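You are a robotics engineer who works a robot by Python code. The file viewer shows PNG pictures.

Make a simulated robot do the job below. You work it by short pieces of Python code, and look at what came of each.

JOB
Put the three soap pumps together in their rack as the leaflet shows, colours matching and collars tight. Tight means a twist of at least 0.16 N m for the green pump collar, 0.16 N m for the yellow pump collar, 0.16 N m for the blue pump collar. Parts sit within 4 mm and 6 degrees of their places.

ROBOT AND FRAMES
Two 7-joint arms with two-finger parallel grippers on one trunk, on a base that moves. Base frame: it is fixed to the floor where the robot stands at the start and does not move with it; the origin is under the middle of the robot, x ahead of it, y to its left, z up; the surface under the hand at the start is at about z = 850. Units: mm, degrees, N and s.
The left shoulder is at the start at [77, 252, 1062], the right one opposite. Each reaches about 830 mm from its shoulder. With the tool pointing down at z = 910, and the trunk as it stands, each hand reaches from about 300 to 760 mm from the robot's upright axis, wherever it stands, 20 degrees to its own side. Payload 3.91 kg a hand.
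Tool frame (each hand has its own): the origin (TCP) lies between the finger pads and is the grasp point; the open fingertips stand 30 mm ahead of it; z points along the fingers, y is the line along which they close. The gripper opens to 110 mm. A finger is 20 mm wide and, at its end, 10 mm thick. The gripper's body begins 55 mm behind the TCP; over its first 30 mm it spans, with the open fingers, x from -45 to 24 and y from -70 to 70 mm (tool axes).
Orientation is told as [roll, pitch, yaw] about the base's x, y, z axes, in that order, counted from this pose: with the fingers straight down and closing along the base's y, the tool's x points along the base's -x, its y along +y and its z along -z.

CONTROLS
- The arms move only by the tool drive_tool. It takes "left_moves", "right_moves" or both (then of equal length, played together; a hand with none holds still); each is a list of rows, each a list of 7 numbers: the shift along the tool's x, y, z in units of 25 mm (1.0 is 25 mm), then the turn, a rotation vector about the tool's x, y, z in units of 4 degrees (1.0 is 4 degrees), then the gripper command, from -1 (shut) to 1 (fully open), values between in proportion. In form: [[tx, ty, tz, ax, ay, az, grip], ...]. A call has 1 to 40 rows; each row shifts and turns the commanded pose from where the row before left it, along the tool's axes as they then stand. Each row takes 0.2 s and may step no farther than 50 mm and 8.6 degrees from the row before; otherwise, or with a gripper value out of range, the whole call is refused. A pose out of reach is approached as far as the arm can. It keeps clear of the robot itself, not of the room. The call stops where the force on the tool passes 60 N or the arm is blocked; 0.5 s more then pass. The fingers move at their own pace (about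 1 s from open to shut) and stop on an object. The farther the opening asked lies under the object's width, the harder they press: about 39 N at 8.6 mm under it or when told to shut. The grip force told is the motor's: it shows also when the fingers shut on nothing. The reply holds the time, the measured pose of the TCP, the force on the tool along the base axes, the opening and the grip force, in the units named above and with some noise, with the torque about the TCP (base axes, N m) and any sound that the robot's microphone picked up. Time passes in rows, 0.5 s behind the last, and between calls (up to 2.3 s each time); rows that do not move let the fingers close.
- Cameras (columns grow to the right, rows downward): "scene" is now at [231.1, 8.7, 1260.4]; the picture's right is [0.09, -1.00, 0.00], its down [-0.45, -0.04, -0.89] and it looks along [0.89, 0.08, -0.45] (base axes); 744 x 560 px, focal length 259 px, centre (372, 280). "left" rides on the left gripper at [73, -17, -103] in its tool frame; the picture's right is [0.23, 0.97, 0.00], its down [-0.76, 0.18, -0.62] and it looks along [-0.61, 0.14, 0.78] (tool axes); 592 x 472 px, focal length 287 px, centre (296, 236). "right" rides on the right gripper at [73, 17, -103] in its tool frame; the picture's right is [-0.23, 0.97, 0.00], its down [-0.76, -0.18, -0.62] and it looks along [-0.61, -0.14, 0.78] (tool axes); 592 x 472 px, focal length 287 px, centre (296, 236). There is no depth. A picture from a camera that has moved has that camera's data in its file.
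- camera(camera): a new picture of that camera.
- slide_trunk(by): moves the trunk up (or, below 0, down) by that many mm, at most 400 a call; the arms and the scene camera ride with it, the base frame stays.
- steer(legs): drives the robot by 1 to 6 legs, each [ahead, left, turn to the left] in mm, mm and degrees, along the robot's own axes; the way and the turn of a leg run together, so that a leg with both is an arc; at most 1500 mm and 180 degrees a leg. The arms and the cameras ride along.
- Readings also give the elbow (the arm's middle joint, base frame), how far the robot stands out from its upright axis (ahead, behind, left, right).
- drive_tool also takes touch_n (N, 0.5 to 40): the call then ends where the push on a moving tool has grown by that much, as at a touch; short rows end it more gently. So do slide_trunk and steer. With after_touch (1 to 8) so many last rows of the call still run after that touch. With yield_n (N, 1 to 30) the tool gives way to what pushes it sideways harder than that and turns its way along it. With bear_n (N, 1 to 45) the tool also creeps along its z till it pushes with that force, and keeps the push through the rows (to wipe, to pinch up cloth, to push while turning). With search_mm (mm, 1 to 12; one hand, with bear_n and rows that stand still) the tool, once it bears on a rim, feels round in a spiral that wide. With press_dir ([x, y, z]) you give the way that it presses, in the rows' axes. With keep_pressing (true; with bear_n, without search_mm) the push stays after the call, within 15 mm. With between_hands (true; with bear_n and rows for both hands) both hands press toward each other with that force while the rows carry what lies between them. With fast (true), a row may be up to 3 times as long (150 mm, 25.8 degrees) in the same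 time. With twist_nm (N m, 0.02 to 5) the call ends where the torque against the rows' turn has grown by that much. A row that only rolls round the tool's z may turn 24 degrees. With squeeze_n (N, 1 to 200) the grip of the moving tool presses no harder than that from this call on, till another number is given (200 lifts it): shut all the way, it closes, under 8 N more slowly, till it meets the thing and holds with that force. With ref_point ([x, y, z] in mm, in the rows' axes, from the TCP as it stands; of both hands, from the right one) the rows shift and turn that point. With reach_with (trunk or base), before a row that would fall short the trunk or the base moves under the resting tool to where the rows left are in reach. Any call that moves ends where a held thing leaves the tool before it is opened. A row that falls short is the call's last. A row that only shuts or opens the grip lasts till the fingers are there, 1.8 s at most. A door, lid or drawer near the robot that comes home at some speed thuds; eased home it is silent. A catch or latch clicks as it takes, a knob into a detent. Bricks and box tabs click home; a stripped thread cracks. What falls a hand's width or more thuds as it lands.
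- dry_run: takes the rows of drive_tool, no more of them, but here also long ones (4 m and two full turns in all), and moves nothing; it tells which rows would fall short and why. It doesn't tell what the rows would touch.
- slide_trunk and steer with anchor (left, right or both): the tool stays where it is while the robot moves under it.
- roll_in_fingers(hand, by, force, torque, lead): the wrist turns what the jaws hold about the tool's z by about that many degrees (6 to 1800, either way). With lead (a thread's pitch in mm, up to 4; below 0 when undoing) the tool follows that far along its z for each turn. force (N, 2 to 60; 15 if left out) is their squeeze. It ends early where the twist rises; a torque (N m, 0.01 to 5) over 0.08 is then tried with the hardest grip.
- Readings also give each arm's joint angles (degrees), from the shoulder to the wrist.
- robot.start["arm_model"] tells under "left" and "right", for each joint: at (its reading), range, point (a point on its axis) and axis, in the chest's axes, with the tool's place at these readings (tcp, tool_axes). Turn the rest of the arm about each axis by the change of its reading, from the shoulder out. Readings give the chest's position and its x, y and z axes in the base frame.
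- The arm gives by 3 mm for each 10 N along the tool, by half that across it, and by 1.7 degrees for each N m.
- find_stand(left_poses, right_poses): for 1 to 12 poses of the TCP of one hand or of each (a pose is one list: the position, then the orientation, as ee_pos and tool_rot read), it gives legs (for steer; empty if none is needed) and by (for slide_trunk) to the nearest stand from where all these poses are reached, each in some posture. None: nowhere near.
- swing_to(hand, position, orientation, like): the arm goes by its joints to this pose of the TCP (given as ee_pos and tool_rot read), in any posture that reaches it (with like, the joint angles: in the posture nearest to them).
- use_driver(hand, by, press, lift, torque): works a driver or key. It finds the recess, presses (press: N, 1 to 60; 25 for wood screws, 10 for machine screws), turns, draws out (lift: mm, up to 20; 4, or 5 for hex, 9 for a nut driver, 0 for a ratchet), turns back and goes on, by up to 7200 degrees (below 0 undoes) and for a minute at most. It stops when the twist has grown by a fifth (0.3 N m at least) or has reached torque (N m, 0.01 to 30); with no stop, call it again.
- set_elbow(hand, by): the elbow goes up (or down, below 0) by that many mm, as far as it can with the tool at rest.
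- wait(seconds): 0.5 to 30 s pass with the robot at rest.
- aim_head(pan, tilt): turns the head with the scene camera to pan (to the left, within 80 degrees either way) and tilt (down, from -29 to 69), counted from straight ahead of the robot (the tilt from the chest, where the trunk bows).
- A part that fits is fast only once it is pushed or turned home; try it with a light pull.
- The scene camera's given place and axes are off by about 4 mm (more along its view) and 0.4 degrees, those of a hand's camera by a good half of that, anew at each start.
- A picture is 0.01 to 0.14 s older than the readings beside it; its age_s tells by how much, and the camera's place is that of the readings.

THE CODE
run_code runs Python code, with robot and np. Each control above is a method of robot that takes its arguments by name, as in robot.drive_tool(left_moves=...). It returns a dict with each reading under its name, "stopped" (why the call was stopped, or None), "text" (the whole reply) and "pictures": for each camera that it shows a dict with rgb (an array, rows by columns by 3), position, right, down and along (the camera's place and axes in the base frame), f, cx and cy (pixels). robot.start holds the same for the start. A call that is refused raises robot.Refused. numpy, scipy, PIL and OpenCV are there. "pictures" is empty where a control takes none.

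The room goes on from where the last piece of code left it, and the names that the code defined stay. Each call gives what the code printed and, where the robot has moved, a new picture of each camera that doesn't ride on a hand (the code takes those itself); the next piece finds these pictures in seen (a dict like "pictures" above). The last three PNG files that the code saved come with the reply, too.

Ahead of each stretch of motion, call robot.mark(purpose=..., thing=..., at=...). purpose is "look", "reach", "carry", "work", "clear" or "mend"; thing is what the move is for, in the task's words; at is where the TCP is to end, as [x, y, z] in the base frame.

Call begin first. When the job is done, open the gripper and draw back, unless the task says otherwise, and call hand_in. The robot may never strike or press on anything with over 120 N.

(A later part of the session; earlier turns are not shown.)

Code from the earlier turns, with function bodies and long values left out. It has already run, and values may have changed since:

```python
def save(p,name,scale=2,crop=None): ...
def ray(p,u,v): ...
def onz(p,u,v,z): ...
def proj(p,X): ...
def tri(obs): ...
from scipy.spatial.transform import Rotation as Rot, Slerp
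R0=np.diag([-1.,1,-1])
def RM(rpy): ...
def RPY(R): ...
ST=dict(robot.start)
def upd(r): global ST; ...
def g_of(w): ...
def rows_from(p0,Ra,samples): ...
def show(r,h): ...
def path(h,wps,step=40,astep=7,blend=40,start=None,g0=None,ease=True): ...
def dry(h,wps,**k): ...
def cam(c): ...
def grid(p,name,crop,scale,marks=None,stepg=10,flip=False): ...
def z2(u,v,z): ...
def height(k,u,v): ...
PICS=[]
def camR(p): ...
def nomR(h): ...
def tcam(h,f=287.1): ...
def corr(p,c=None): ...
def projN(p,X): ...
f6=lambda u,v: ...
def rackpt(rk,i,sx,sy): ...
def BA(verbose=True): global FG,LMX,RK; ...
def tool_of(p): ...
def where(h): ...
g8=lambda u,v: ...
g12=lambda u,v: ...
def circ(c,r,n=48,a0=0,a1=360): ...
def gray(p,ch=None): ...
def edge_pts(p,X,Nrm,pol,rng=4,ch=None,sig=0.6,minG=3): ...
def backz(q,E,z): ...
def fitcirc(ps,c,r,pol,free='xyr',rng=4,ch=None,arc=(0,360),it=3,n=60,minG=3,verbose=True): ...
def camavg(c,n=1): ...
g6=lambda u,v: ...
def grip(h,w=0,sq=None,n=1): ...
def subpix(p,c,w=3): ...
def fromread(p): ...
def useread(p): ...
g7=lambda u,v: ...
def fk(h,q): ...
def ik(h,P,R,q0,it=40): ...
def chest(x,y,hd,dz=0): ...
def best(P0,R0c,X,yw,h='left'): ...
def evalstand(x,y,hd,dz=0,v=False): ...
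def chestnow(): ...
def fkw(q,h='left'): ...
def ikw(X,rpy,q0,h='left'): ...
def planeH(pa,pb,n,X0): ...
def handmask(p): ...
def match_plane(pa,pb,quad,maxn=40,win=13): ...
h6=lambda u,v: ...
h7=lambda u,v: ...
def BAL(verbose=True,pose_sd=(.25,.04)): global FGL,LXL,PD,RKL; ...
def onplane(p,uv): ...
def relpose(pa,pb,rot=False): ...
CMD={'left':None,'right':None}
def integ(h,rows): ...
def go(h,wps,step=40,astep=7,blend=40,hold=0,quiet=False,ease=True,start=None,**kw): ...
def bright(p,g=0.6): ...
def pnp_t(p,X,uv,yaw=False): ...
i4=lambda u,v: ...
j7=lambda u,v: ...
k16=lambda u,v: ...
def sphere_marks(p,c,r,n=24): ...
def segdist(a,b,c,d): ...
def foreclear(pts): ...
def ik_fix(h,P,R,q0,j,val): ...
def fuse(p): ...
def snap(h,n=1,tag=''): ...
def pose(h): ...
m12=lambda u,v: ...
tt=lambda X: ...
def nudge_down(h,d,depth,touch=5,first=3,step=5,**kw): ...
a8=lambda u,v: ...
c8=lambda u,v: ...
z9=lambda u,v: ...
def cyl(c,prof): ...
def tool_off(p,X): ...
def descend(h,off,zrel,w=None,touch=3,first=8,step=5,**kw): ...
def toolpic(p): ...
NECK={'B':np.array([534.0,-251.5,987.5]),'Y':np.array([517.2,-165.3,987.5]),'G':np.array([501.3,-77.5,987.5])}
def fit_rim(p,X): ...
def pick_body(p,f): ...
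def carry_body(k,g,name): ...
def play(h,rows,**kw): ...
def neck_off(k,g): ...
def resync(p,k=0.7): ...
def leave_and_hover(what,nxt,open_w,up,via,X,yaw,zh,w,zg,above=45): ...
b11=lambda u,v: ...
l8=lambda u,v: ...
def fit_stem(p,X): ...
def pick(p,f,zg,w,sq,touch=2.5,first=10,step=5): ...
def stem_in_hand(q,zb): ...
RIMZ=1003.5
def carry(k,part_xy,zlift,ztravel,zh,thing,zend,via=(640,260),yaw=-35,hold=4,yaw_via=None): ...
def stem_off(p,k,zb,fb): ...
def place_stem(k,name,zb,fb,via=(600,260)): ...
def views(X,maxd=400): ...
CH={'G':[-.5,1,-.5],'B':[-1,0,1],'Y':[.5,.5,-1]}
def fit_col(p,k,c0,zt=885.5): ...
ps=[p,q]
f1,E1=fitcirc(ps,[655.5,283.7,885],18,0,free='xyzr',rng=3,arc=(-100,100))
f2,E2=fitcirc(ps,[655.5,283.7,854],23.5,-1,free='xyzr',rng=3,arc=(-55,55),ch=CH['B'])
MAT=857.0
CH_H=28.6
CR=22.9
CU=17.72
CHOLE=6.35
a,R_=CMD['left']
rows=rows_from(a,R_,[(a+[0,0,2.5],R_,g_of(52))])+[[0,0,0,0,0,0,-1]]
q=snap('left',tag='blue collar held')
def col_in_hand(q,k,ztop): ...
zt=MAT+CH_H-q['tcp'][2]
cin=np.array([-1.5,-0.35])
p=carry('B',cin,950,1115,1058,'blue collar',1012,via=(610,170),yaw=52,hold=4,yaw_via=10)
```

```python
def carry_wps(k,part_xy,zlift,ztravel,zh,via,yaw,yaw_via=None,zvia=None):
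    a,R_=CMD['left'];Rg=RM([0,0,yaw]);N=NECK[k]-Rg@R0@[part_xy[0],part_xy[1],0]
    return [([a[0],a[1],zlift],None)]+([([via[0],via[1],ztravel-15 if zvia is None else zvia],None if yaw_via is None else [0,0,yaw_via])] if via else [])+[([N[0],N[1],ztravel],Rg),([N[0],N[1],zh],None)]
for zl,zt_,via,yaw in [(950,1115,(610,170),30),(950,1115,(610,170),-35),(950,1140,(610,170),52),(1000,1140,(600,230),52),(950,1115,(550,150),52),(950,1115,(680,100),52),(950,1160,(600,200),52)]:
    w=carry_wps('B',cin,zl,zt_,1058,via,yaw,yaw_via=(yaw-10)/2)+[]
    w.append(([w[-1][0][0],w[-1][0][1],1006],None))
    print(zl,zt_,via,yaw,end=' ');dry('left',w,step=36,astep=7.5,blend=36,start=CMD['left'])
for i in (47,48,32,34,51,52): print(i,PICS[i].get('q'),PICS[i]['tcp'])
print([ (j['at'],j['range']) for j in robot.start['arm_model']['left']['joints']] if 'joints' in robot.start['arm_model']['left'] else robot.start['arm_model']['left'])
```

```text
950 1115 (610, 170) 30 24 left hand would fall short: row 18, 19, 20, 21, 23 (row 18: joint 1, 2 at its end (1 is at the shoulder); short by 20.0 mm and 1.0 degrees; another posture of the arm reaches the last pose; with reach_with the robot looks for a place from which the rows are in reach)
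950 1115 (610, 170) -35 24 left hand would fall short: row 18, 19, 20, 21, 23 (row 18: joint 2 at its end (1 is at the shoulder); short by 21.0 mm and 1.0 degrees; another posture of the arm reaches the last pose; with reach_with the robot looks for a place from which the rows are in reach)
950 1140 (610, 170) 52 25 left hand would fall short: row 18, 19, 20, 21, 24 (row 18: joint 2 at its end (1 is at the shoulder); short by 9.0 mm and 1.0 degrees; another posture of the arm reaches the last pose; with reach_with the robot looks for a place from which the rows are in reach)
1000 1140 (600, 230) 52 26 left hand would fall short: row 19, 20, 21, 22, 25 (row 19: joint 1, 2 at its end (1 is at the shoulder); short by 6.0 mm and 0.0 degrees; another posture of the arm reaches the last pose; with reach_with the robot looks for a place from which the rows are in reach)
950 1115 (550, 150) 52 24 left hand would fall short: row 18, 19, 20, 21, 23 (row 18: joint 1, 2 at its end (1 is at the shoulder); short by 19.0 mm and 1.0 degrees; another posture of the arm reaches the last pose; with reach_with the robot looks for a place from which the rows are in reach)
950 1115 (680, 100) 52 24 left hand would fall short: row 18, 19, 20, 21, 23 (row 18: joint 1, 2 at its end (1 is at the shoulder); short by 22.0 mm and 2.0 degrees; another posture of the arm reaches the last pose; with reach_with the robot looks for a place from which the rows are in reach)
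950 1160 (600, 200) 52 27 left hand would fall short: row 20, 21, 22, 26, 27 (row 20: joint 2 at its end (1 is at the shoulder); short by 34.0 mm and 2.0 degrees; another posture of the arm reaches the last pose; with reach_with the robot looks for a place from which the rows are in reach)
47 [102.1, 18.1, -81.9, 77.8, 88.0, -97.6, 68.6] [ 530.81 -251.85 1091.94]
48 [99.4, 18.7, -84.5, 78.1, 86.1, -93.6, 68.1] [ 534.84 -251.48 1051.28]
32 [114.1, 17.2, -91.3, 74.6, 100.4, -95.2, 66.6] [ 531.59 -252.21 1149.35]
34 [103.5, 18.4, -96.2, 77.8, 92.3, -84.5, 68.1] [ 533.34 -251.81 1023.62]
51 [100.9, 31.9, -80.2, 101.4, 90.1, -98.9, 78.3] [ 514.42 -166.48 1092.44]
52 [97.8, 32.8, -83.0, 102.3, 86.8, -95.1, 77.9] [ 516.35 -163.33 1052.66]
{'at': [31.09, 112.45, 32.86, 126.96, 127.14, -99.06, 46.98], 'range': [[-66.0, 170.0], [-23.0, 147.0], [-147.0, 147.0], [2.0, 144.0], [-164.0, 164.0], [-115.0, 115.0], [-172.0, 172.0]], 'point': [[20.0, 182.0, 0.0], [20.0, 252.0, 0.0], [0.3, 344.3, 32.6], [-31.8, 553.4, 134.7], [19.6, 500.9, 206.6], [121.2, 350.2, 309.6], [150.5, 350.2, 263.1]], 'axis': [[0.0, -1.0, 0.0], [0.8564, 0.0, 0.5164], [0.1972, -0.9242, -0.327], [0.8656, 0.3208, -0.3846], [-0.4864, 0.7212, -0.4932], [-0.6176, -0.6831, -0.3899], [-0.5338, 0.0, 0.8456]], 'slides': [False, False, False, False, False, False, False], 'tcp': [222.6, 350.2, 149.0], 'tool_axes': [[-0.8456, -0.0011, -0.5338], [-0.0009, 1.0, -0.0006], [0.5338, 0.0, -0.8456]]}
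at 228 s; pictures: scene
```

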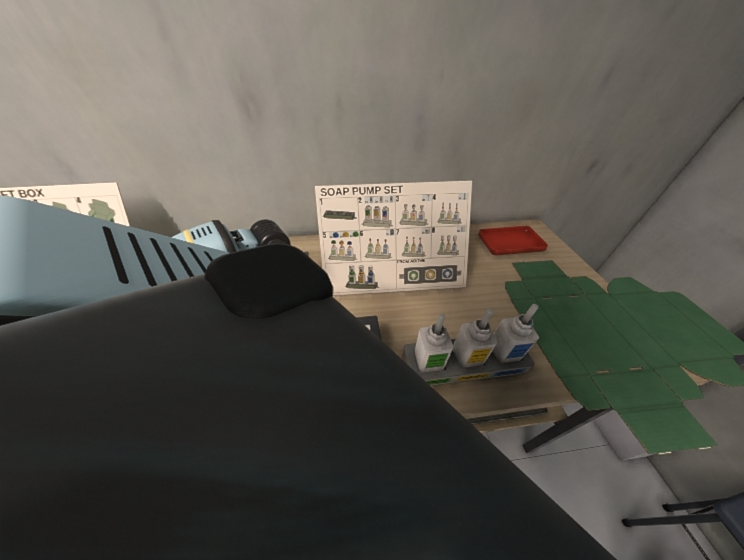

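```python
qn=np.array(ST['left_joint angles'])
o=ikw([654.5,284.5,990],[0,0,-10],qn);print(o)
q1=o[0] if isinstance(o,tuple) else o
o=ikw([535,-251,1125],[0,0,52],[102.1,18.1,-81.9,77.8,88,-97.6,155]);print(o)
q2=o[0] if isinstance(o,tuple) else o
for s in np.linspace(0,1,11):
    t,R,pts=fkw(q1+(q2-q1)*s);print(round(s,1),t.round(0),np.round(RPY(R),0),'elbow',pts[3].round(0),'wrist',pts[5].round(0))
```

```text
(array([-39.37,  64.55,  54.5 , 118.92,  76.33, -96.84,  41.47]), np.float64(3.2155493553843715e-13), np.float64(18.158945504340195))
(array([117.5 ,  17.82, -99.62,  76.39, 104.69, -88.48, 153.12]), np.float64(2.221582626738141e-13), np.float64(18.875680145918437))
0.0 [654. 285. 990.] [  0.  -0. -10.] elbow [ 441.  506. 1150.] wrist [ 654.  285. 1180.]
0.1 [643. 246. 951.] [-9.  8.  2.] elbow [ 442.  486. 1103.] wrist [ 666.  277. 1137.]
0.2 [630. 183. 922.] [-15.  18.  10.] elbow [ 453.  451. 1060.] wrist [ 676.  241. 1097.]
0.3 [614. 102. 911.] [-18.  29.  14.] elbow [ 474.  402. 1028.] wrist [ 683.  179. 1070.]
0.4 [593.  14. 920.] [-17.  37.  17.] elbow [ 502.  343. 1013.] wrist [ 683.   98. 1065.]
0.5 [565. -67. 945.] [-12.  43.  19.] elbow [ 533.  278. 1019.] wrist [ 672.   10. 1082.]
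0.6 [ 535. -135.  978.] [-4. 43. 22.] elbow [ 560.  213. 1047.] wrist [ 648.  -74. 1118.]
0.7 [ 509. -186. 1012.] [ 4. 37. 27.] elbow [ 581.  155. 1095.] wrist [ 616. -144. 1164.]
0.8 [ 496. -220. 1044.] [ 8. 27. 33.] elbow [ 590.  107. 1159.] wrist [ 581. -197. 1213.]
0.9 [ 504. -241. 1078.] [ 7. 13. 40.] elbow [ 586.   73. 1235.] wrist [ 552. -232. 1262.]
1.0 [ 535. -251. 1125.] [-0.  0. 52.] elbow [ 566.   56. 1316.] wrist [ 535. -251. 1315.]
at 228 s; pictures: none, as the robot has not moved
```

```python
a,R_=CMD['left'];Rg=RM([0,0,52]);N=NECK['B']-Rg@R0@[cin[0],cin[1],0]
for v in [[(640,200,985),(610,60,1000),(600,-80,1090)],[(640,200,985),(620,20,1000),(610,-110,1100)],[(650,200,990),(660,60,1020),(610,-110,1105)],[(660,170,1000),(640,-60,1085)],[(640,150,1000),(600,-80,1100)]]:
    w=[([a[0],a[1],945],None)]+[(list(x),[0,0,-10+62*(i+1)/(len(v)+1)]) for i,x in enumerate(v)]+[([N[0],N[1],1118],Rg),([N[0],N[1],1058],None),([N[0],N[1],1006],None)]
    print(v,end=' ');dry('left',w,step=36,astep=7.5,blend=36,start=CMD['left'])
```

```text
[(640, 200, 985), (610, 60, 1000), (600, -80, 1090)] 23 every row is in reach
[(640, 200, 985), (620, 20, 1000), (610, -110, 1100)] 23 every row is in reach
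[(650, 200, 990), (660, 60, 1020), (610, -110, 1105)] 23 every row is in reach
[(660, 170, 1000), (640, -60, 1085)] 23 every row is in reach
[(640, 150, 1000), (600, -80, 1100)] 23 every row is in reach
at 228 s; pictures: scene
```

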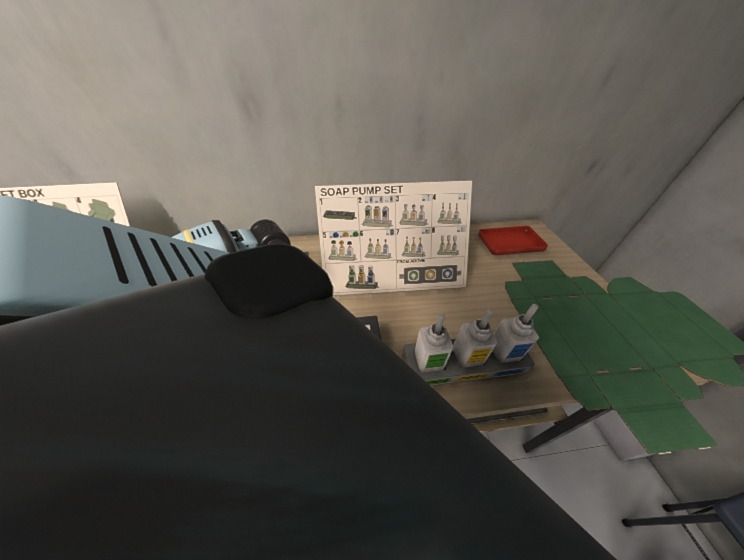

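```python
def carry2(k,part_xy,zlift,vias,ztravel,zh,thing,zend,yaw,hold=4,step=36):
    a,R_=CMD['left'];Rg=RM([0,0,yaw]);N=NECK[k]-Rg@R0@[part_xy[0],part_xy[1],0];y0=RPY(R_)[2]
    pts=np.array([[a[0],a[1],zlift]]+[list(x) for x in vias]+[[N[0],N[1],ztravel]],float)
    s=np.r_[0,np.cumsum(np.linalg.norm(np.diff(pts,axis=0),axis=1))];s/=s[-1]
    wps=[(pts[0],None)]+[(pts[i],[0,0,y0+(yaw-y0)*s[i]]) for i in range(1,len(pts))]+[([N[0],N[1],zh],None)]
    d=dry('left',wps+[([N[0],N[1],zend],None)],step=step,astep=7.5,blend=36,start=CMD['left'])
    if 'every row' not in d['text']: return None
    robot.mark(purpose='carry',thing=thing,at=[float(N[0]),float(N[1]),float(zend)])
    r=go('left',wps,step=step,astep=7.5,blend=36,start=CMD['left'],hold=hold)
    return snap('left',tag=thing+' hover')
p=carry2('B',cin,945,[(638,155,1002),(600,-80,1100)],1120,1060,'blue collar',1012,52)
if p is not None:
    grid(bright(p,.6),'a.png',(230,100,370,260),7)
    save(p,'b.png')
```

```text
23 every row is in reach
t 232.0 stopped None pos [566.5, -170.2, 1113.4] rot [0.2, 0.0, 42.5] F [0.0, -0.4, -0.4] T [0.02, 0.0, 0.0] w 44.9 gf 11.0 q [-65.1, 146.8, 84.5, 92.5, 100.0, -90.7, 145.3]
pic 60 blue collar hover read [ 566.5 -170.2 1113.4] pic-read [-0.37 -0.34 -0.14] fk-read [-0.19 -0.91 -0.68] cmd-read [-31.65 -80.4  -53.4 ]
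at 232 s; pictures: scene, a.png, b.png
```

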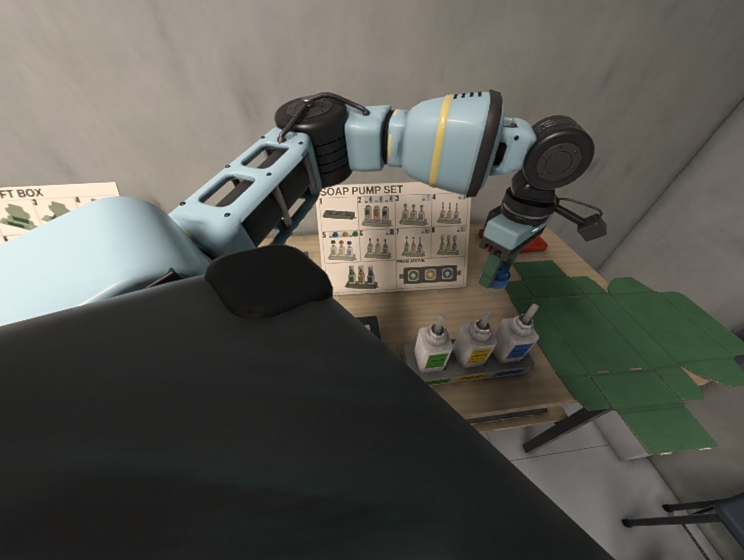

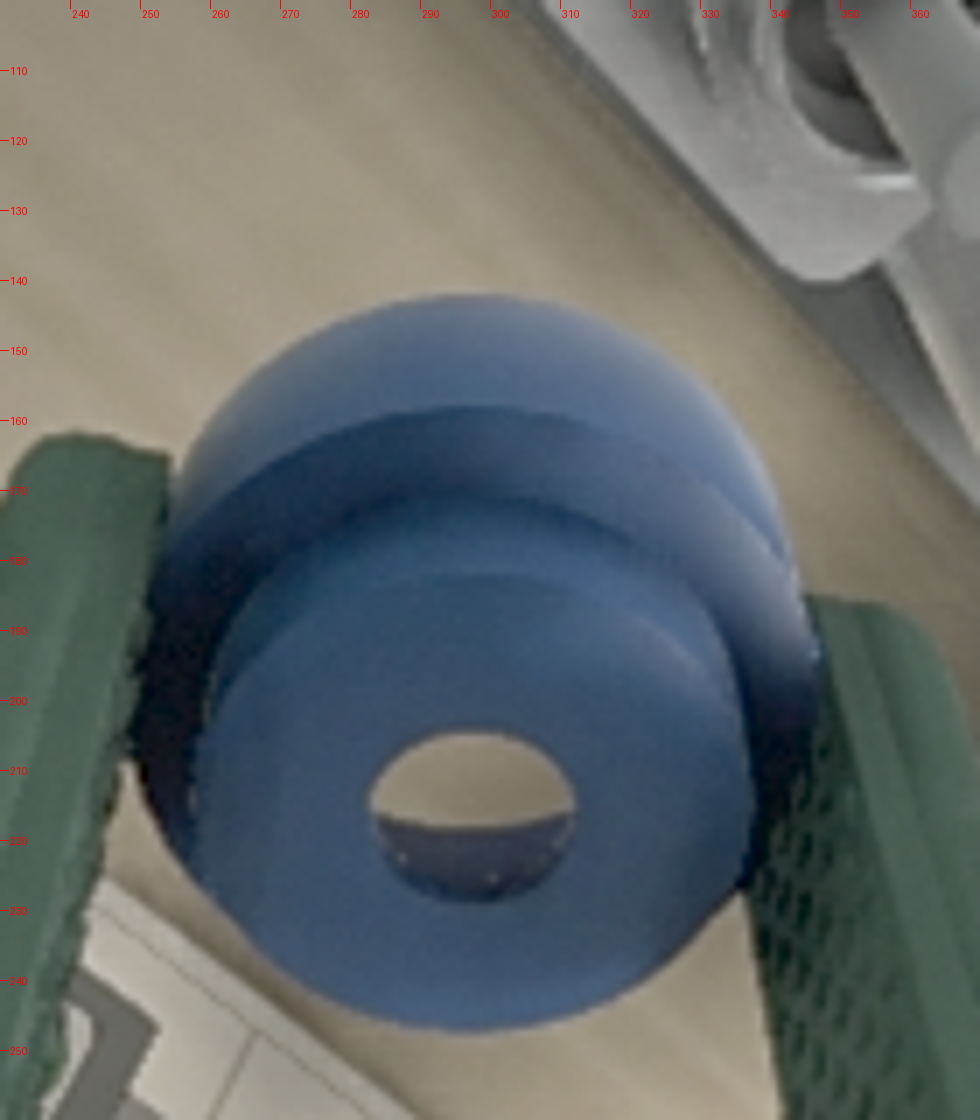

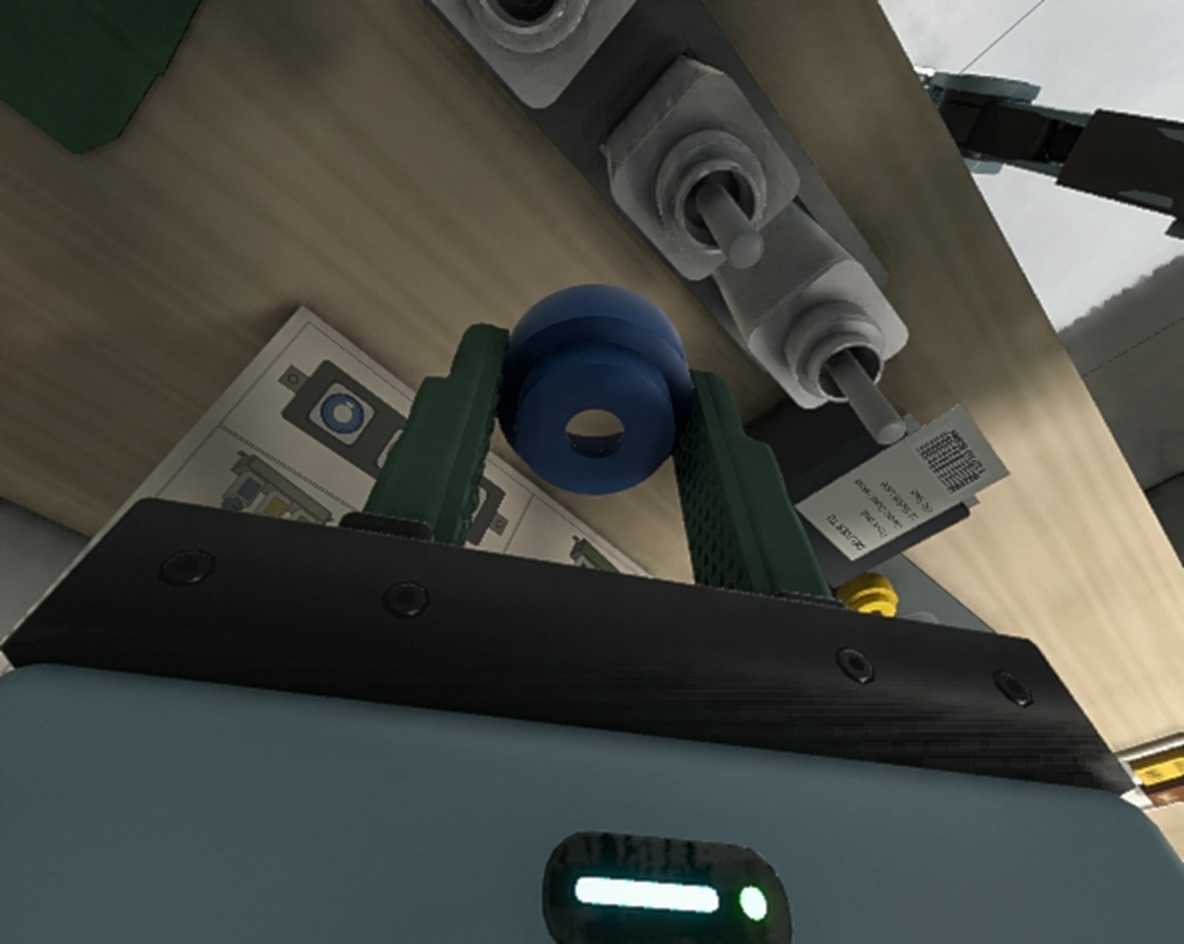

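```python
print(ST['text'])
CMD['left']=pose('left')
for i in range(28,61):
    if PICS[i].get('h')=='left': print(i,PICS[i].get('tag'),PICS[i].get('q'),PICS[i]['tcp'].round(0))
qn=np.array(ST['left_joint angles'])
q2=ikw([535,-251,1125],[0,0,52],[102.1,18.1,-81.9,77.8,88,-97.6,155])[0]
for s in np.linspace(0,1,11):
    t,R,pts=fkw(qn+(q2-qn)*s);print(round(s,1),t.round(0),np.round(RPY(R),0),'elbow',pts[3].round(0),'wrist',pts[5].round(0))
```

```text
time: 232.0
left_ee_pos: [566.5, -170.2, 1113.4]
left_tool_rot: [0.2, 0.0, 42.5]
left_contact_force: [0.0, -0.4, -0.4]
left_torque: [0.02, 0.0, 0.0]
left_width: 44.9
left_grasp_force: 11.0
left_joint angles: [-65.1, 146.8, 84.5, 92.5, 100.0, -90.7, 145.3]
left_elbow: [606.7, 137.5, 1294.5]
left hand out of reach, approached as far as the arm can: row 16 (row 16: joint 1, 2 at its end (1 is at the shoulder); short by 6.0 mm and 1.0 degrees)
right_ee_pos: [77.9, -438.1, 1256.6]
right_tool_rot: [-0.1, -0.2, -43.5]
right_contact_force: [-0.2, 0.0, -0.4]
right_torque: [-0.02, 0.02, 0.0]
right_width: 71.3
right_grasp_force: 0.1
right_joint angles: [131.8, 72.4, -83.5, 116.2, -65.5, 115.7, -130.4]
right_elbow: [-197.4, -437.3, 1301.2]
left joints allow a turn about the tool's z of: [310.0, -20.0]
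trunk travel left (down, up): [-491.0, 24.0]
robot x, y, heading: [93.2, 55.5, -43.9]
stands out: [554.0, 280.0, 479.0, 630.0]
chest position: [99.5, 53.8, 1241.1]
chest axes: [[0.7017, -0.6757, -0.226], [0.6936, 0.7204, -0.0001], [0.1628, -0.1567, 0.9741]]
head pan, tilt: [48.0, 44.9]
stops so far: 1, the hardest at 65 N
28 hover body3 [110.9, 88.2, -101.0, 66.6, 91.1, -88.0, -12.8] [ 841.  347. 1040.]
29 at body3 [108.0, 88.6, -102.4, 67.5, 92.7, -83.9, -12.5] [ 837.  348. 1015.]
30 body3 held [108.0, 88.6, -102.4, 67.4, 92.7, -83.9, -12.5] [ 837.  348. 1015.]
31 body3 lifted [114.5, 87.9, -92.2, 66.8, 86.4, -99.3, -12.6] [ 839.  346. 1105.]
32 tube over blue neck [114.1, 17.2, -91.3, 74.6, 100.4, -95.2, 66.6] [ 532. -252. 1149.]
33 cup over blue neck [106.4, 18.3, -95.5, 77.4, 94.7, -86.8, 67.6] [ 535. -253. 1054.]
34 body in blue [103.5, 18.4, -96.2, 77.8, 92.3, -84.5, 68.1] [ 533. -252. 1024.]
35 hover pump body for the yellow bottle [105.5, 97.5, -93.2, 66.3, 89.9, -89.3, -22.5] [ 815.  435. 1039.]
36 settle [105.5, 97.5, -93.2, 66.3, 89.9, -89.3, -22.4] [ 815.  435. 1039.]
37 settle [105.5, 97.5, -93.2, 66.3, 89.9, -89.3, -22.4] [ 815.  435. 1039.]
38 body held [103.4, 97.9, -96.0, 66.1, 92.2, -85.0, -23.2] [ 813.  439. 1016.]
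39 cup over neck Y [102.3, 32.4, -88.6, 101.1, 90.0, -91.3, 77.4] [ 516. -167. 1054.]
40 body in yellow [99.3, 32.9, -89.8, 101.8, 87.0, -89.0, 77.6] [ 516. -164. 1025.]
41 hover pump body for the green bottle [100.3, 102.2, -91.1, 56.9, 92.0, -88.0, -36.6] [ 792.  529. 1041.]
42 body held [101.3, 103.7, -95.9, 58.8, 94.3, -83.7, -36.6] [ 787.  531. 1015.]
43 cup over neck G [100.2, 45.9, -86.0, 120.8, 89.5, -93.0, 84.0] [ 501.  -79. 1055.]
44 body in green [97.4, 46.3, -88.8, 121.3, 85.5, -89.9, 84.2] [ 498.  -76. 1023.]
45 hover stem for the blue bottle [98.4, 112.0, -100.4, 91.0, 91.5, -75.7, -12.4] [724. 434. 976.]
46 held [97.1, 110.2, -106.7, 89.4, 92.4, -68.1, -12.6] [722. 435. 936.]
47 stem for the blue bottle hover [102.1, 18.1, -81.9, 77.8, 88.0, -97.6, 68.6] [ 531. -252. 1092.]
48 stem in blue [99.4, 18.7, -84.5, 78.1, 86.1, -93.6, 68.1] [ 535. -251. 1051.]
49 hover stem for the yellow bottle [101.5, 127.1, -102.7, 98.8, 88.5, -76.5, -19.4] [651. 497. 974.]
50 held [103.6, 126.5, -109.6, 97.6, 86.8, -71.3, -19.4] [647. 499. 937.]
51 stem for the yellow bottle hover [100.9, 31.9, -80.2, 101.4, 90.1, -98.9, 78.3] [ 514. -166. 1092.]
52 stem in Y [97.8, 32.8, -83.0, 102.3, 86.8, -95.1, 77.9] [ 516. -163. 1053.]
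53 hover stem for the green bottle [68.6, 145.7, -106.0, 125.7, 95.5, -45.3, -17.8] [496. 488. 973.]
54 held [62.8, 138.0, -110.6, 122.4, 93.8, -34.8, -14.3] [501. 493. 936.]
55 stem G hover [-39.8, 141.8, 53.7, 120.4, 110.6, -67.5, 77.8] [ 499.  -78. 1091.]
56 stem in G [-44.5, 142.2, 51.3, 120.8, 105.0, -63.6, 79.8] [ 502.  -76. 1051.]
57 hover blue collar [-33.9, 62.2, 41.8, 115.8, 69.5, -90.9, 40.1] [657. 284. 931.]
58 at blue collar [-32.5, 62.0, 33.8, 112.7, 66.2, -84.3, 39.8] [656. 284. 888.]
59 blue collar held [-32.5, 62.0, 34.3, 112.8, 66.4, -84.8, 39.7] [656. 284. 890.]
60 blue collar hover [-65.1, 146.8, 84.5, 92.5, 100.0, -90.7, 145.3] [ 566. -171. 1113.]
0.0 [ 566. -171. 1113.] [ 0. -0. 43.] elbow [ 606.  135. 1294.] wrist [ 566. -172. 1303.]
0.1 [ 693.  -67. 1167.] [-7. -7. 62.] elbow [ 602.  226. 1352.] wrist [ 661.  -77. 1354.]
0.2 [ 769.   64. 1201.] [-11.  -5.  82.] elbow [ 580.  321. 1366.] wrist [ 731.   53. 1387.]
0.3 [ 795.  177. 1183.] [-7.  2. 97.] elbow [ 555.  398. 1334.] wrist [ 771.  180. 1371.]
0.4 [ 791.  228. 1118.] [  3.   9. 107.] elbow [ 541.  438. 1270.] wrist [ 791.  260. 1305.]
0.5 [ 771.  197. 1043.] [ 15.  15. 111.] elbow [ 546.  431. 1196.] wrist [ 801.  259. 1220.]
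0.6 [740.  99. 996.] [ 25.  20. 107.] elbow [ 567.  380. 1141.] wrist [ 800.  178. 1158.]
0.7 [691. -26. 996.] [29. 23. 96.] elbow [ 594.  297. 1124.] wrist [ 775.   49. 1148.]
0.8 [ 628. -137. 1030.] [24. 23. 79.] elbow [ 611.  203. 1153.] wrist [ 717.  -85. 1190.]
0.9 [ 568. -211. 1076.] [13. 15. 63.] elbow [ 605.  117. 1223.] wrist [ 630. -189. 1254.]
1.0 [ 535. -251. 1125.] [ 0. -0. 52.] elbow [ 567.   56. 1315.] wrist [ 535. -251. 1315.]
at 232 s; pictures: none, as the robot has not moved
```

```python
print(robot.start.get('stands out'))
q=corr(PICS[60]);e1=onz(q,440,0,850);e2=onz(q,592,262,850);print('table edge',e1,e2)
B0=np.array([93.2,55.5,0])
def rotz(X,deg):
    return B0+Rot.from_euler('z',deg,degrees=True).apply(np.array(X,float)-B0)
def dryT(delta,pts,step=70,astep=20):
    # pts: (pos,yaw) in the world after a base turn by delta; the hand starts from its present pose relative to the body
    w=[(rotz(x,-delta),[0,0,y-delta]) for x,y in pts]
    rows=path('left',w,step=step,astep=astep,blend=30,start=CMD['left'],ease=False)
    r=robot.dry_run(left_moves=rows[:40]);return len(rows),r['text'][:210]
parts={'colY':(547,265,890),'colG':(591,482,890),'sp1':(783,385,890),'sp2':(796,483,890),'sp3':(701,526,890),'h3':(792,309,890),'capA':(501,426,920),'capB':(521,348,920),'capC':(659,442,920)}
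for delta in (-14,-19):
    for n,X in parts.items():
        pts=[((534,-252,1120),30),((534,-252,1006),30),((534,-252,1120),10),((610,170,1080),-20),((X[0],X[1],X[2]+90),-35),(X,-35),((X[0],X[1],X[2]+90),-35),((610,170,1100),-20),((534,-252,1150),0),((534,-252,1050),0)]
        print(delta,n,dryT(delta,pts))
```

```text
[445.0, 311.0, 632.0, 369.0]
table edge [ 404.31 -157.5   850.  ] [291.36 348.03 850.  ]
-14 colY (25, 'every row is in reach')
-14 colG (30, 'every row is in reach')
-14 sp1 (29, 'every row is in reach')
-14 sp2 (32, 'every row is in reach')
-14 sp3 (32, 'every row is in reach')
-14 h3 (28, 'every row is in reach')
-14 capA (29, 'every row is in reach')
-14 capB (27, 'every row is in reach')
-14 capC (29, 'every row is in reach')
-19 colY (26, 'every row is in reach')
-19 colG (31, 'every row is in reach')
-19 sp1 (30, 'every row is in reach')
-19 sp2 (32, 'every row is in reach')
-19 sp3 (32, 'every row is in reach')
-19 h3 (29, 'every row is in reach')
-19 capA (30, 'every row is in reach')
-19 capB (28, 'every row is in reach')
-19 capC (30, 'every row is in reach')
at 232 s; pictures: scene
```

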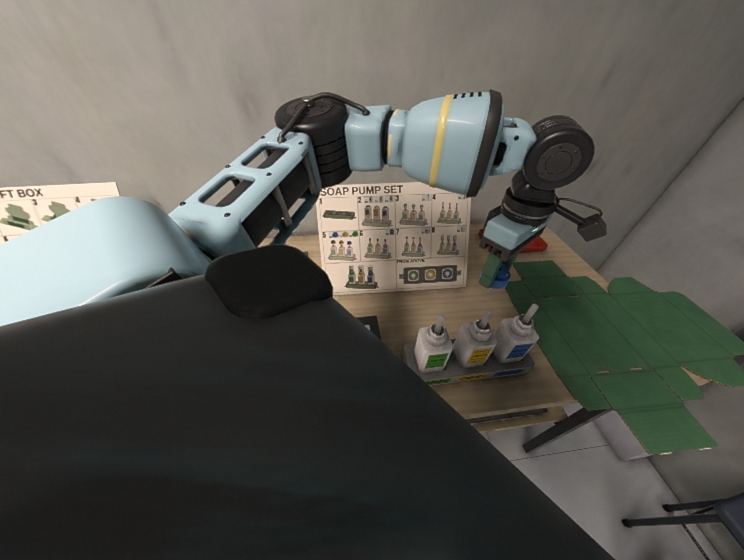

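```python
pr=snap('right',tag='room by base');save(bright(pr,.7),'a.png')
save(bright(robot.start['pictures']['scene'],.8),'b.png')
```

```text
pic 61 room by base read [  77.9 -438.1 1256.6] pic-read [-0.29 -0.79  0.46] fk-read [ 0.2  -1.21 -0.63] cmd-read None
at 232 s; pictures: a.png, b.png
```

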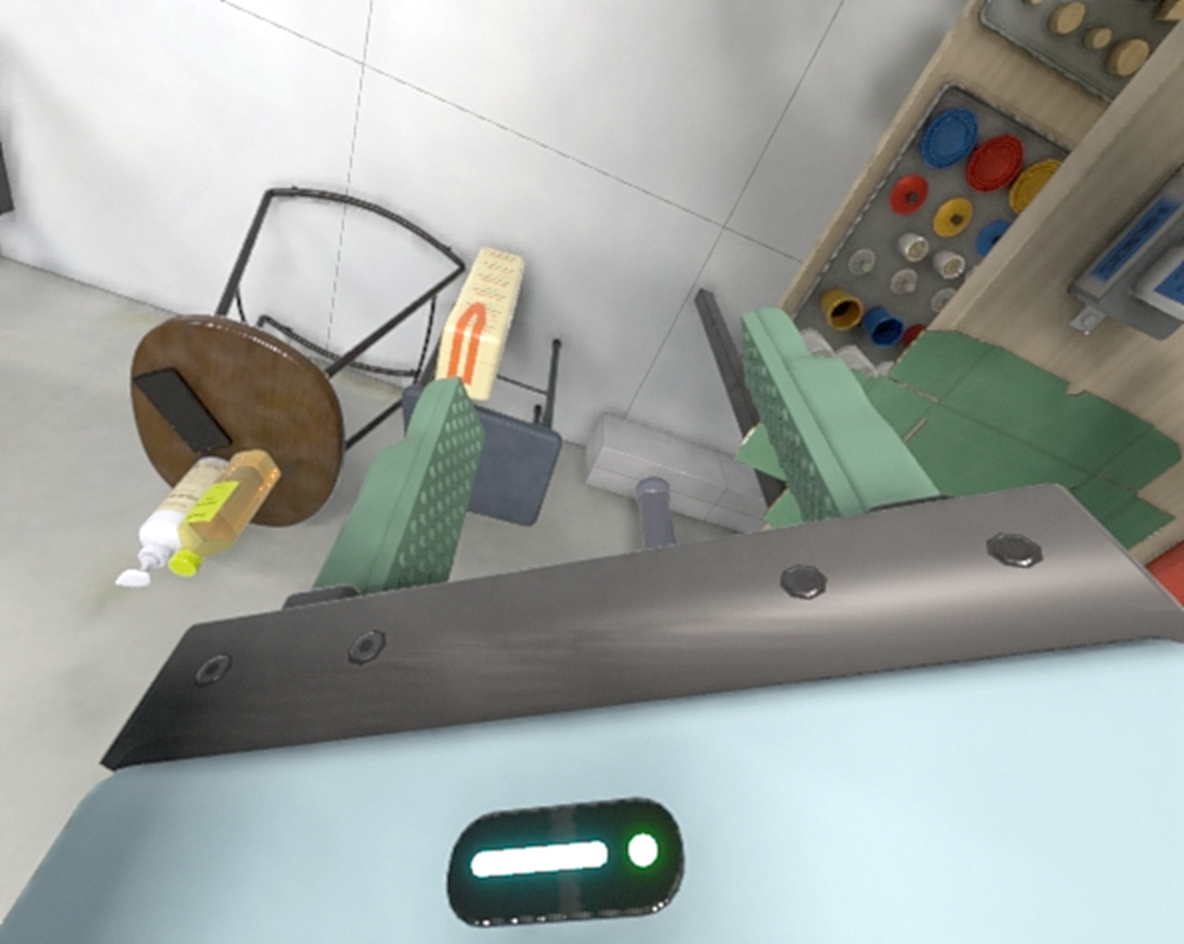

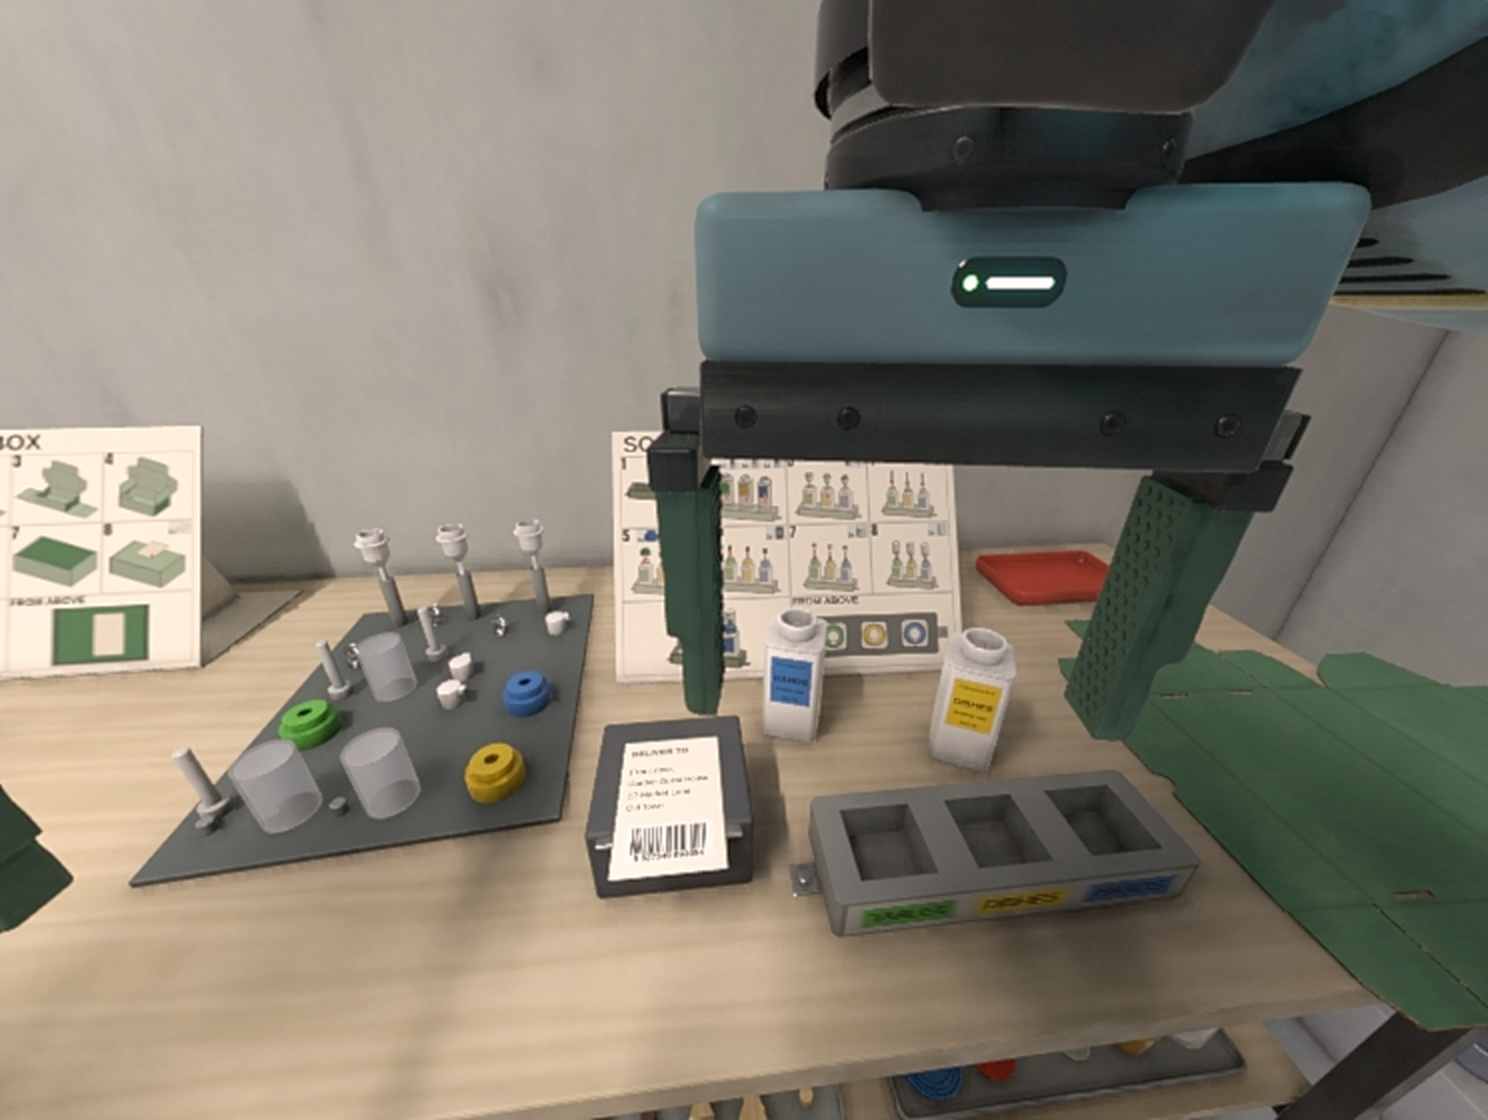

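```python
n_=np.array([0.976,0.218,0]);d0=n_@e1
for uv in [(488,3),(392,152)]:
    o,d=ray(pr,*uv);t=(d0-n_@o)/(n_@d);print('shelf edge if flush',o+t*d)
for i,pp in enumerate(PICS):
    for X in [(93,55,300),(330,110,250),(280,-130,250),(93,-250,250),(250,300,250)]:
        d=np.array(X)-np.array(pp['position'])
        if d@pp['along']>50:
            u,v=proj(pp,X)
            if 0<u<pp['rgb'].shape[1] and 0<v<pp['rgb'].shape[0]*(.55 if pp.get('h')!='scene' else 1): print(i,pp.get('h'),pp.get('tag'),X,round(u),round(v))
```

```text
shelf edge if flush [ 398.7  -132.37  515.4 ]
shelf edge if flush [ 483.12 -510.34  493.18]
0 right start (330, 110, 250) 341 11
0 right start (280, -130, 250) 254 13
2 left start (330, 110, 250) 206 18
2 left start (250, 300, 250) 284 1
10 scene trunk up (330, 110, 250) 339 537
10 scene trunk up (280, -130, 250) 414 559
16 left blue over pocket (330, 110, 250) 467 26
16 left blue over pocket (250, 300, 250) 551 29
17 left blue in pocket (330, 110, 250) 467 25
17 left blue in pocket (250, 300, 250) 552 28
18 left blue in pocket (330, 110, 250) 474 28
18 left blue in pocket (250, 300, 250) 561 31
19 left behind leaflet (280, -130, 250) 74 26
19 left behind leaflet (93, -250, 250) 20 45
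21 scene at wall stand (330, 110, 250) 273 551
26 left green over pocket (93, 55, 300) 399 159
26 left green over pocket (330, 110, 250) 321 138
26 left green over pocket (280, -130, 250) 379 63
26 left green over pocket (93, -250, 250) 467 49
26 left green over pocket (250, 300, 250) 316 196
27 left green in pocket (93, 55, 300) 403 164
27 left green in pocket (330, 110, 250) 321 142
27 left green in pocket (280, -130, 250) 382 64
27 left green in pocket (93, -250, 250) 474 48
27 left green in pocket (250, 300, 250) 317 202
53 left hover stem for the green bottle (330, 110, 250) 124 39
53 left hover stem for the green bottle (280, -130, 250) 33 61
54 left held (330, 110, 250) 110 40
54 left held (280, -130, 250) 15 62
60 left blue collar hover (93, 55, 300) 503 4
60 left blue collar hover (330, 110, 250) 412 81
60 left blue collar hover (250, 300, 250) 457 119
at 232 s; pictures: none, as the robot has not moved
```

```python
save(bright(PICS[26],.7),'a.png');grid(bright(PICS[60],.6),'b.png',(400,0,592,200),5,stepg=20);save(bright(PICS[53],.7),'c.png')
```

```text
at 232 s; pictures: a.png, b.png, c.png
```

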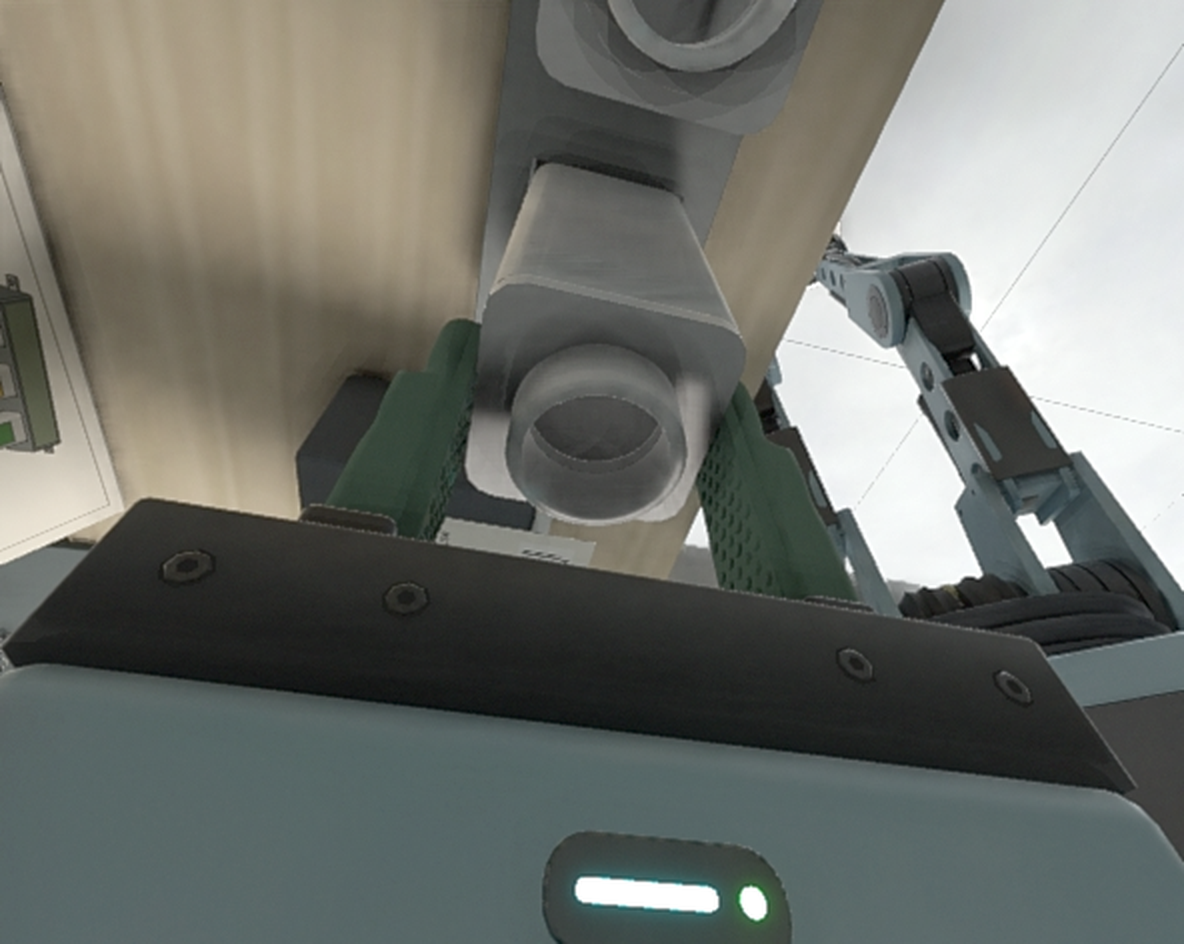

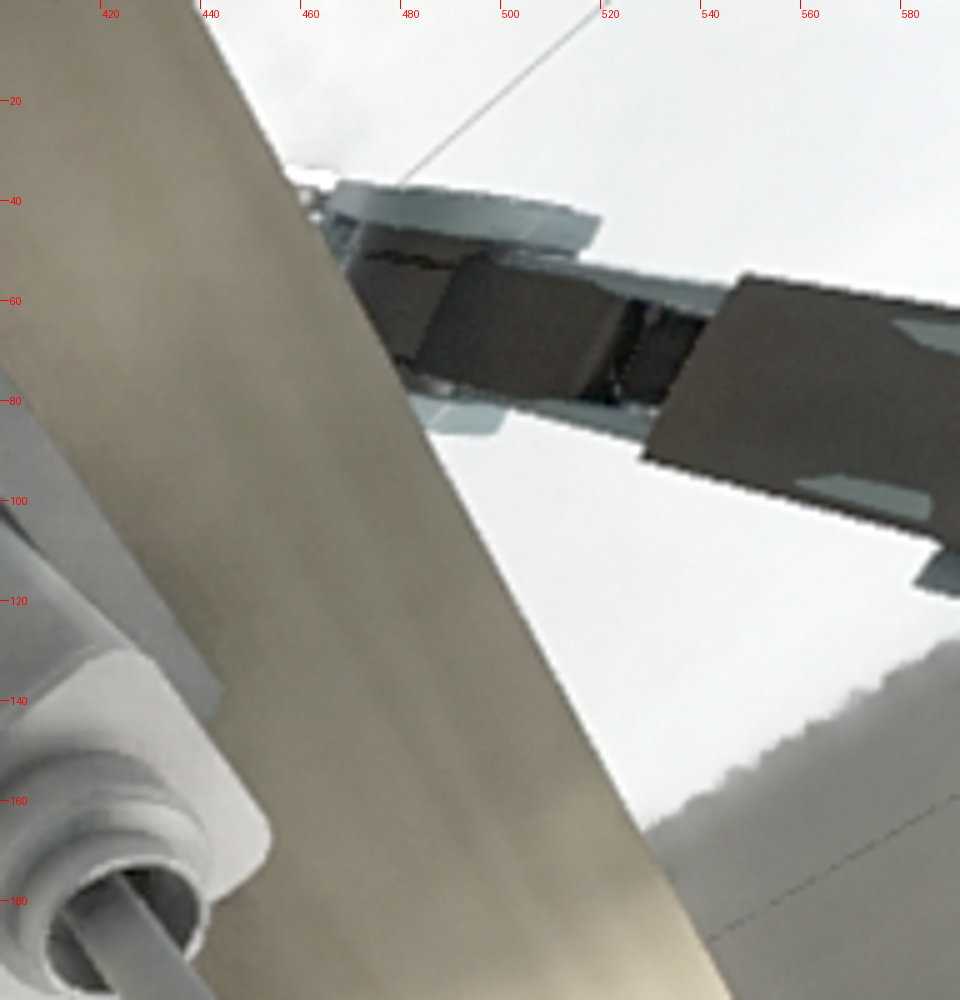

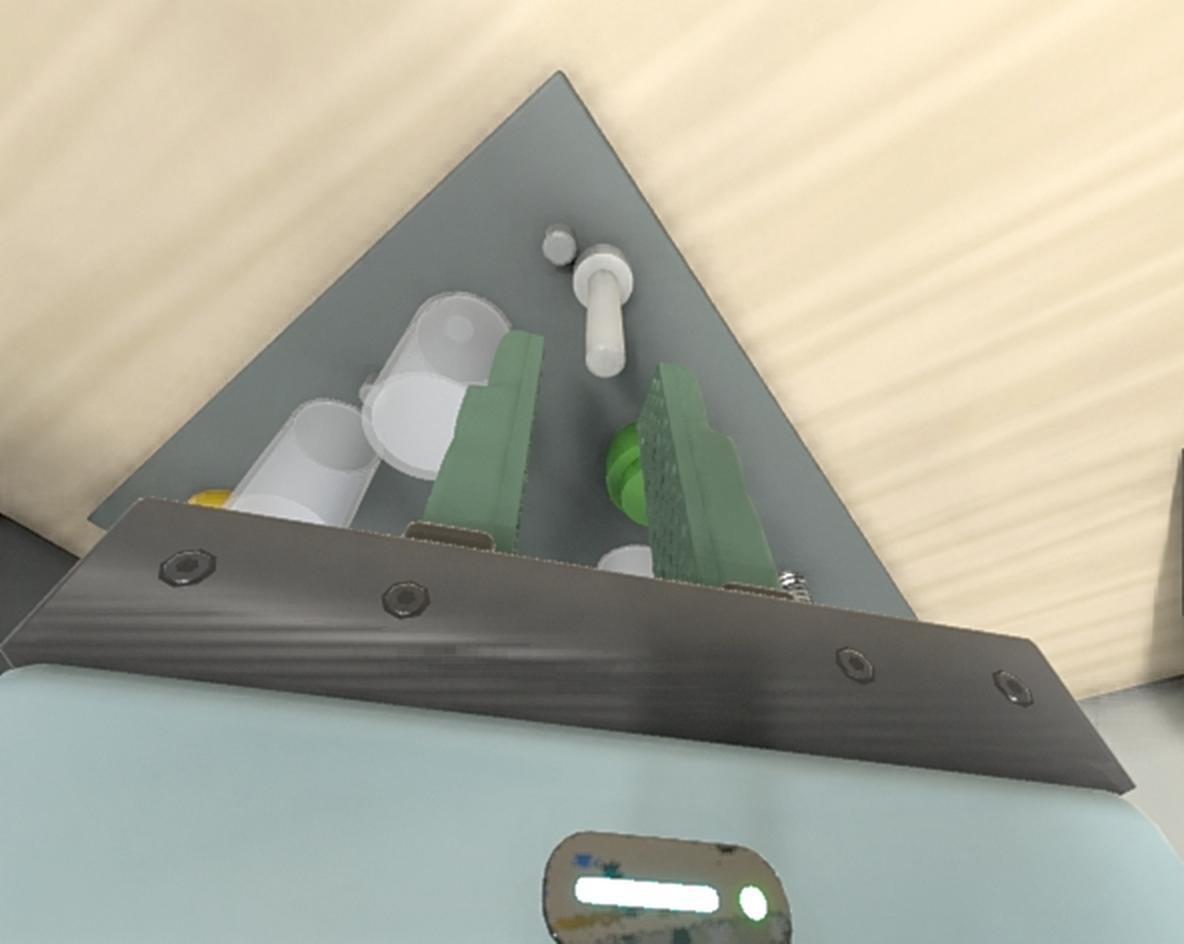

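```python
robot.mark(purpose='carry',thing='blue collar',at=[535.,-251.,1012.])
r=upd(robot.steer(legs=[[0,0,-18]],anchor='left'));show(r,'left');print(r['text'])
CMD['left']=pose('left')
pp=snap('left',tag='after turn')
for k_ in 'YG':
    for pic in (PICS[60],pp):
        f,E=fitcirc(pic,[*NECK[k_][:2],RIMZ],12.0,+1,free='xy',rng=5,arc=(-70,70))
grid(bright(pp,.7),'a.png',(230,0,480,240),4,marks=E)
```

```text
t 235.4 stopped None pos [565.2, -168.1, 1113.4] rot [-0.4, 0.0, 42.6] F [0.5, -0.6, 0.0] T [0.03, 0.0, 0.03] w 44.9 gf 11.5 q [-61.6, 119.1, 82.9, 112.6, 98.9, -92.7, 155.8]
time: 235.4
left_ee_pos: [565.2, -168.1, 1113.4]
left_tool_rot: [-0.4, 0.0, 42.6]
left_contact_force: [0.5, -0.6, 0.0]
left_torque: [0.03, 0.0, 0.03]
left_width: 44.9
left_grasp_force: 11.5
left_joint angles: [-61.6, 119.1, 82.9, 112.6, 98.9, -92.7, 155.8]
left_elbow: [656.6, 121.9, 1285.6]
right_ee_pos: [-74.5, -408.8, 1255.7]
right_tool_rot: [0.0, 0.1, -61.5]
right_contact_force: [-0.4, 0.1, 0.4]
right_torque: [-0.01, 0.0, -0.01]
right_width: 71.3
right_grasp_force: 0.0
right_joint angles: [131.8, 72.4, -83.4, 116.2, -65.5, 115.7, -130.4]
right_elbow: [-333.0, -324.2, 1300.9]
trunk travel left (down, up): [-489.0, 25.0]
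robot x, y, heading: [98.5, 56.0, -61.9]
stands out: [481.0, 280.0, 598.0, 630.0]
chest position: [98.0, 52.1, 1240.6]
chest axes: [[0.4593, -0.8587, -0.2274], [0.8818, 0.4716, 0.0], [0.1073, -0.2006, 0.9738]]
head pan, tilt: [48.0, 44.9]
stops so far: 1, the hardest at 65 N
pic 62 after turn read [ 565.2 -168.1 1113.4] pic-read [ 0.81 -0.89 -0.41] fk-read [ 0.22 -2.8  -0.82] cmd-read [ 0.34 -1.23 -0.41]
circle [ 518.01 -164.86 1003.5    12.  ] n [57] mad 0.069
circle [ 517.91 -164.92 1003.5    12.  ] n [60] mad 0.073
circle [ 502.14  -77.63 1003.5    12.  ] n [60] mad 0.11
circle [ 501.79  -77.76 1003.5    12.  ] n [60] mad 0.086
at 235 s; pictures: scene, a.png
```

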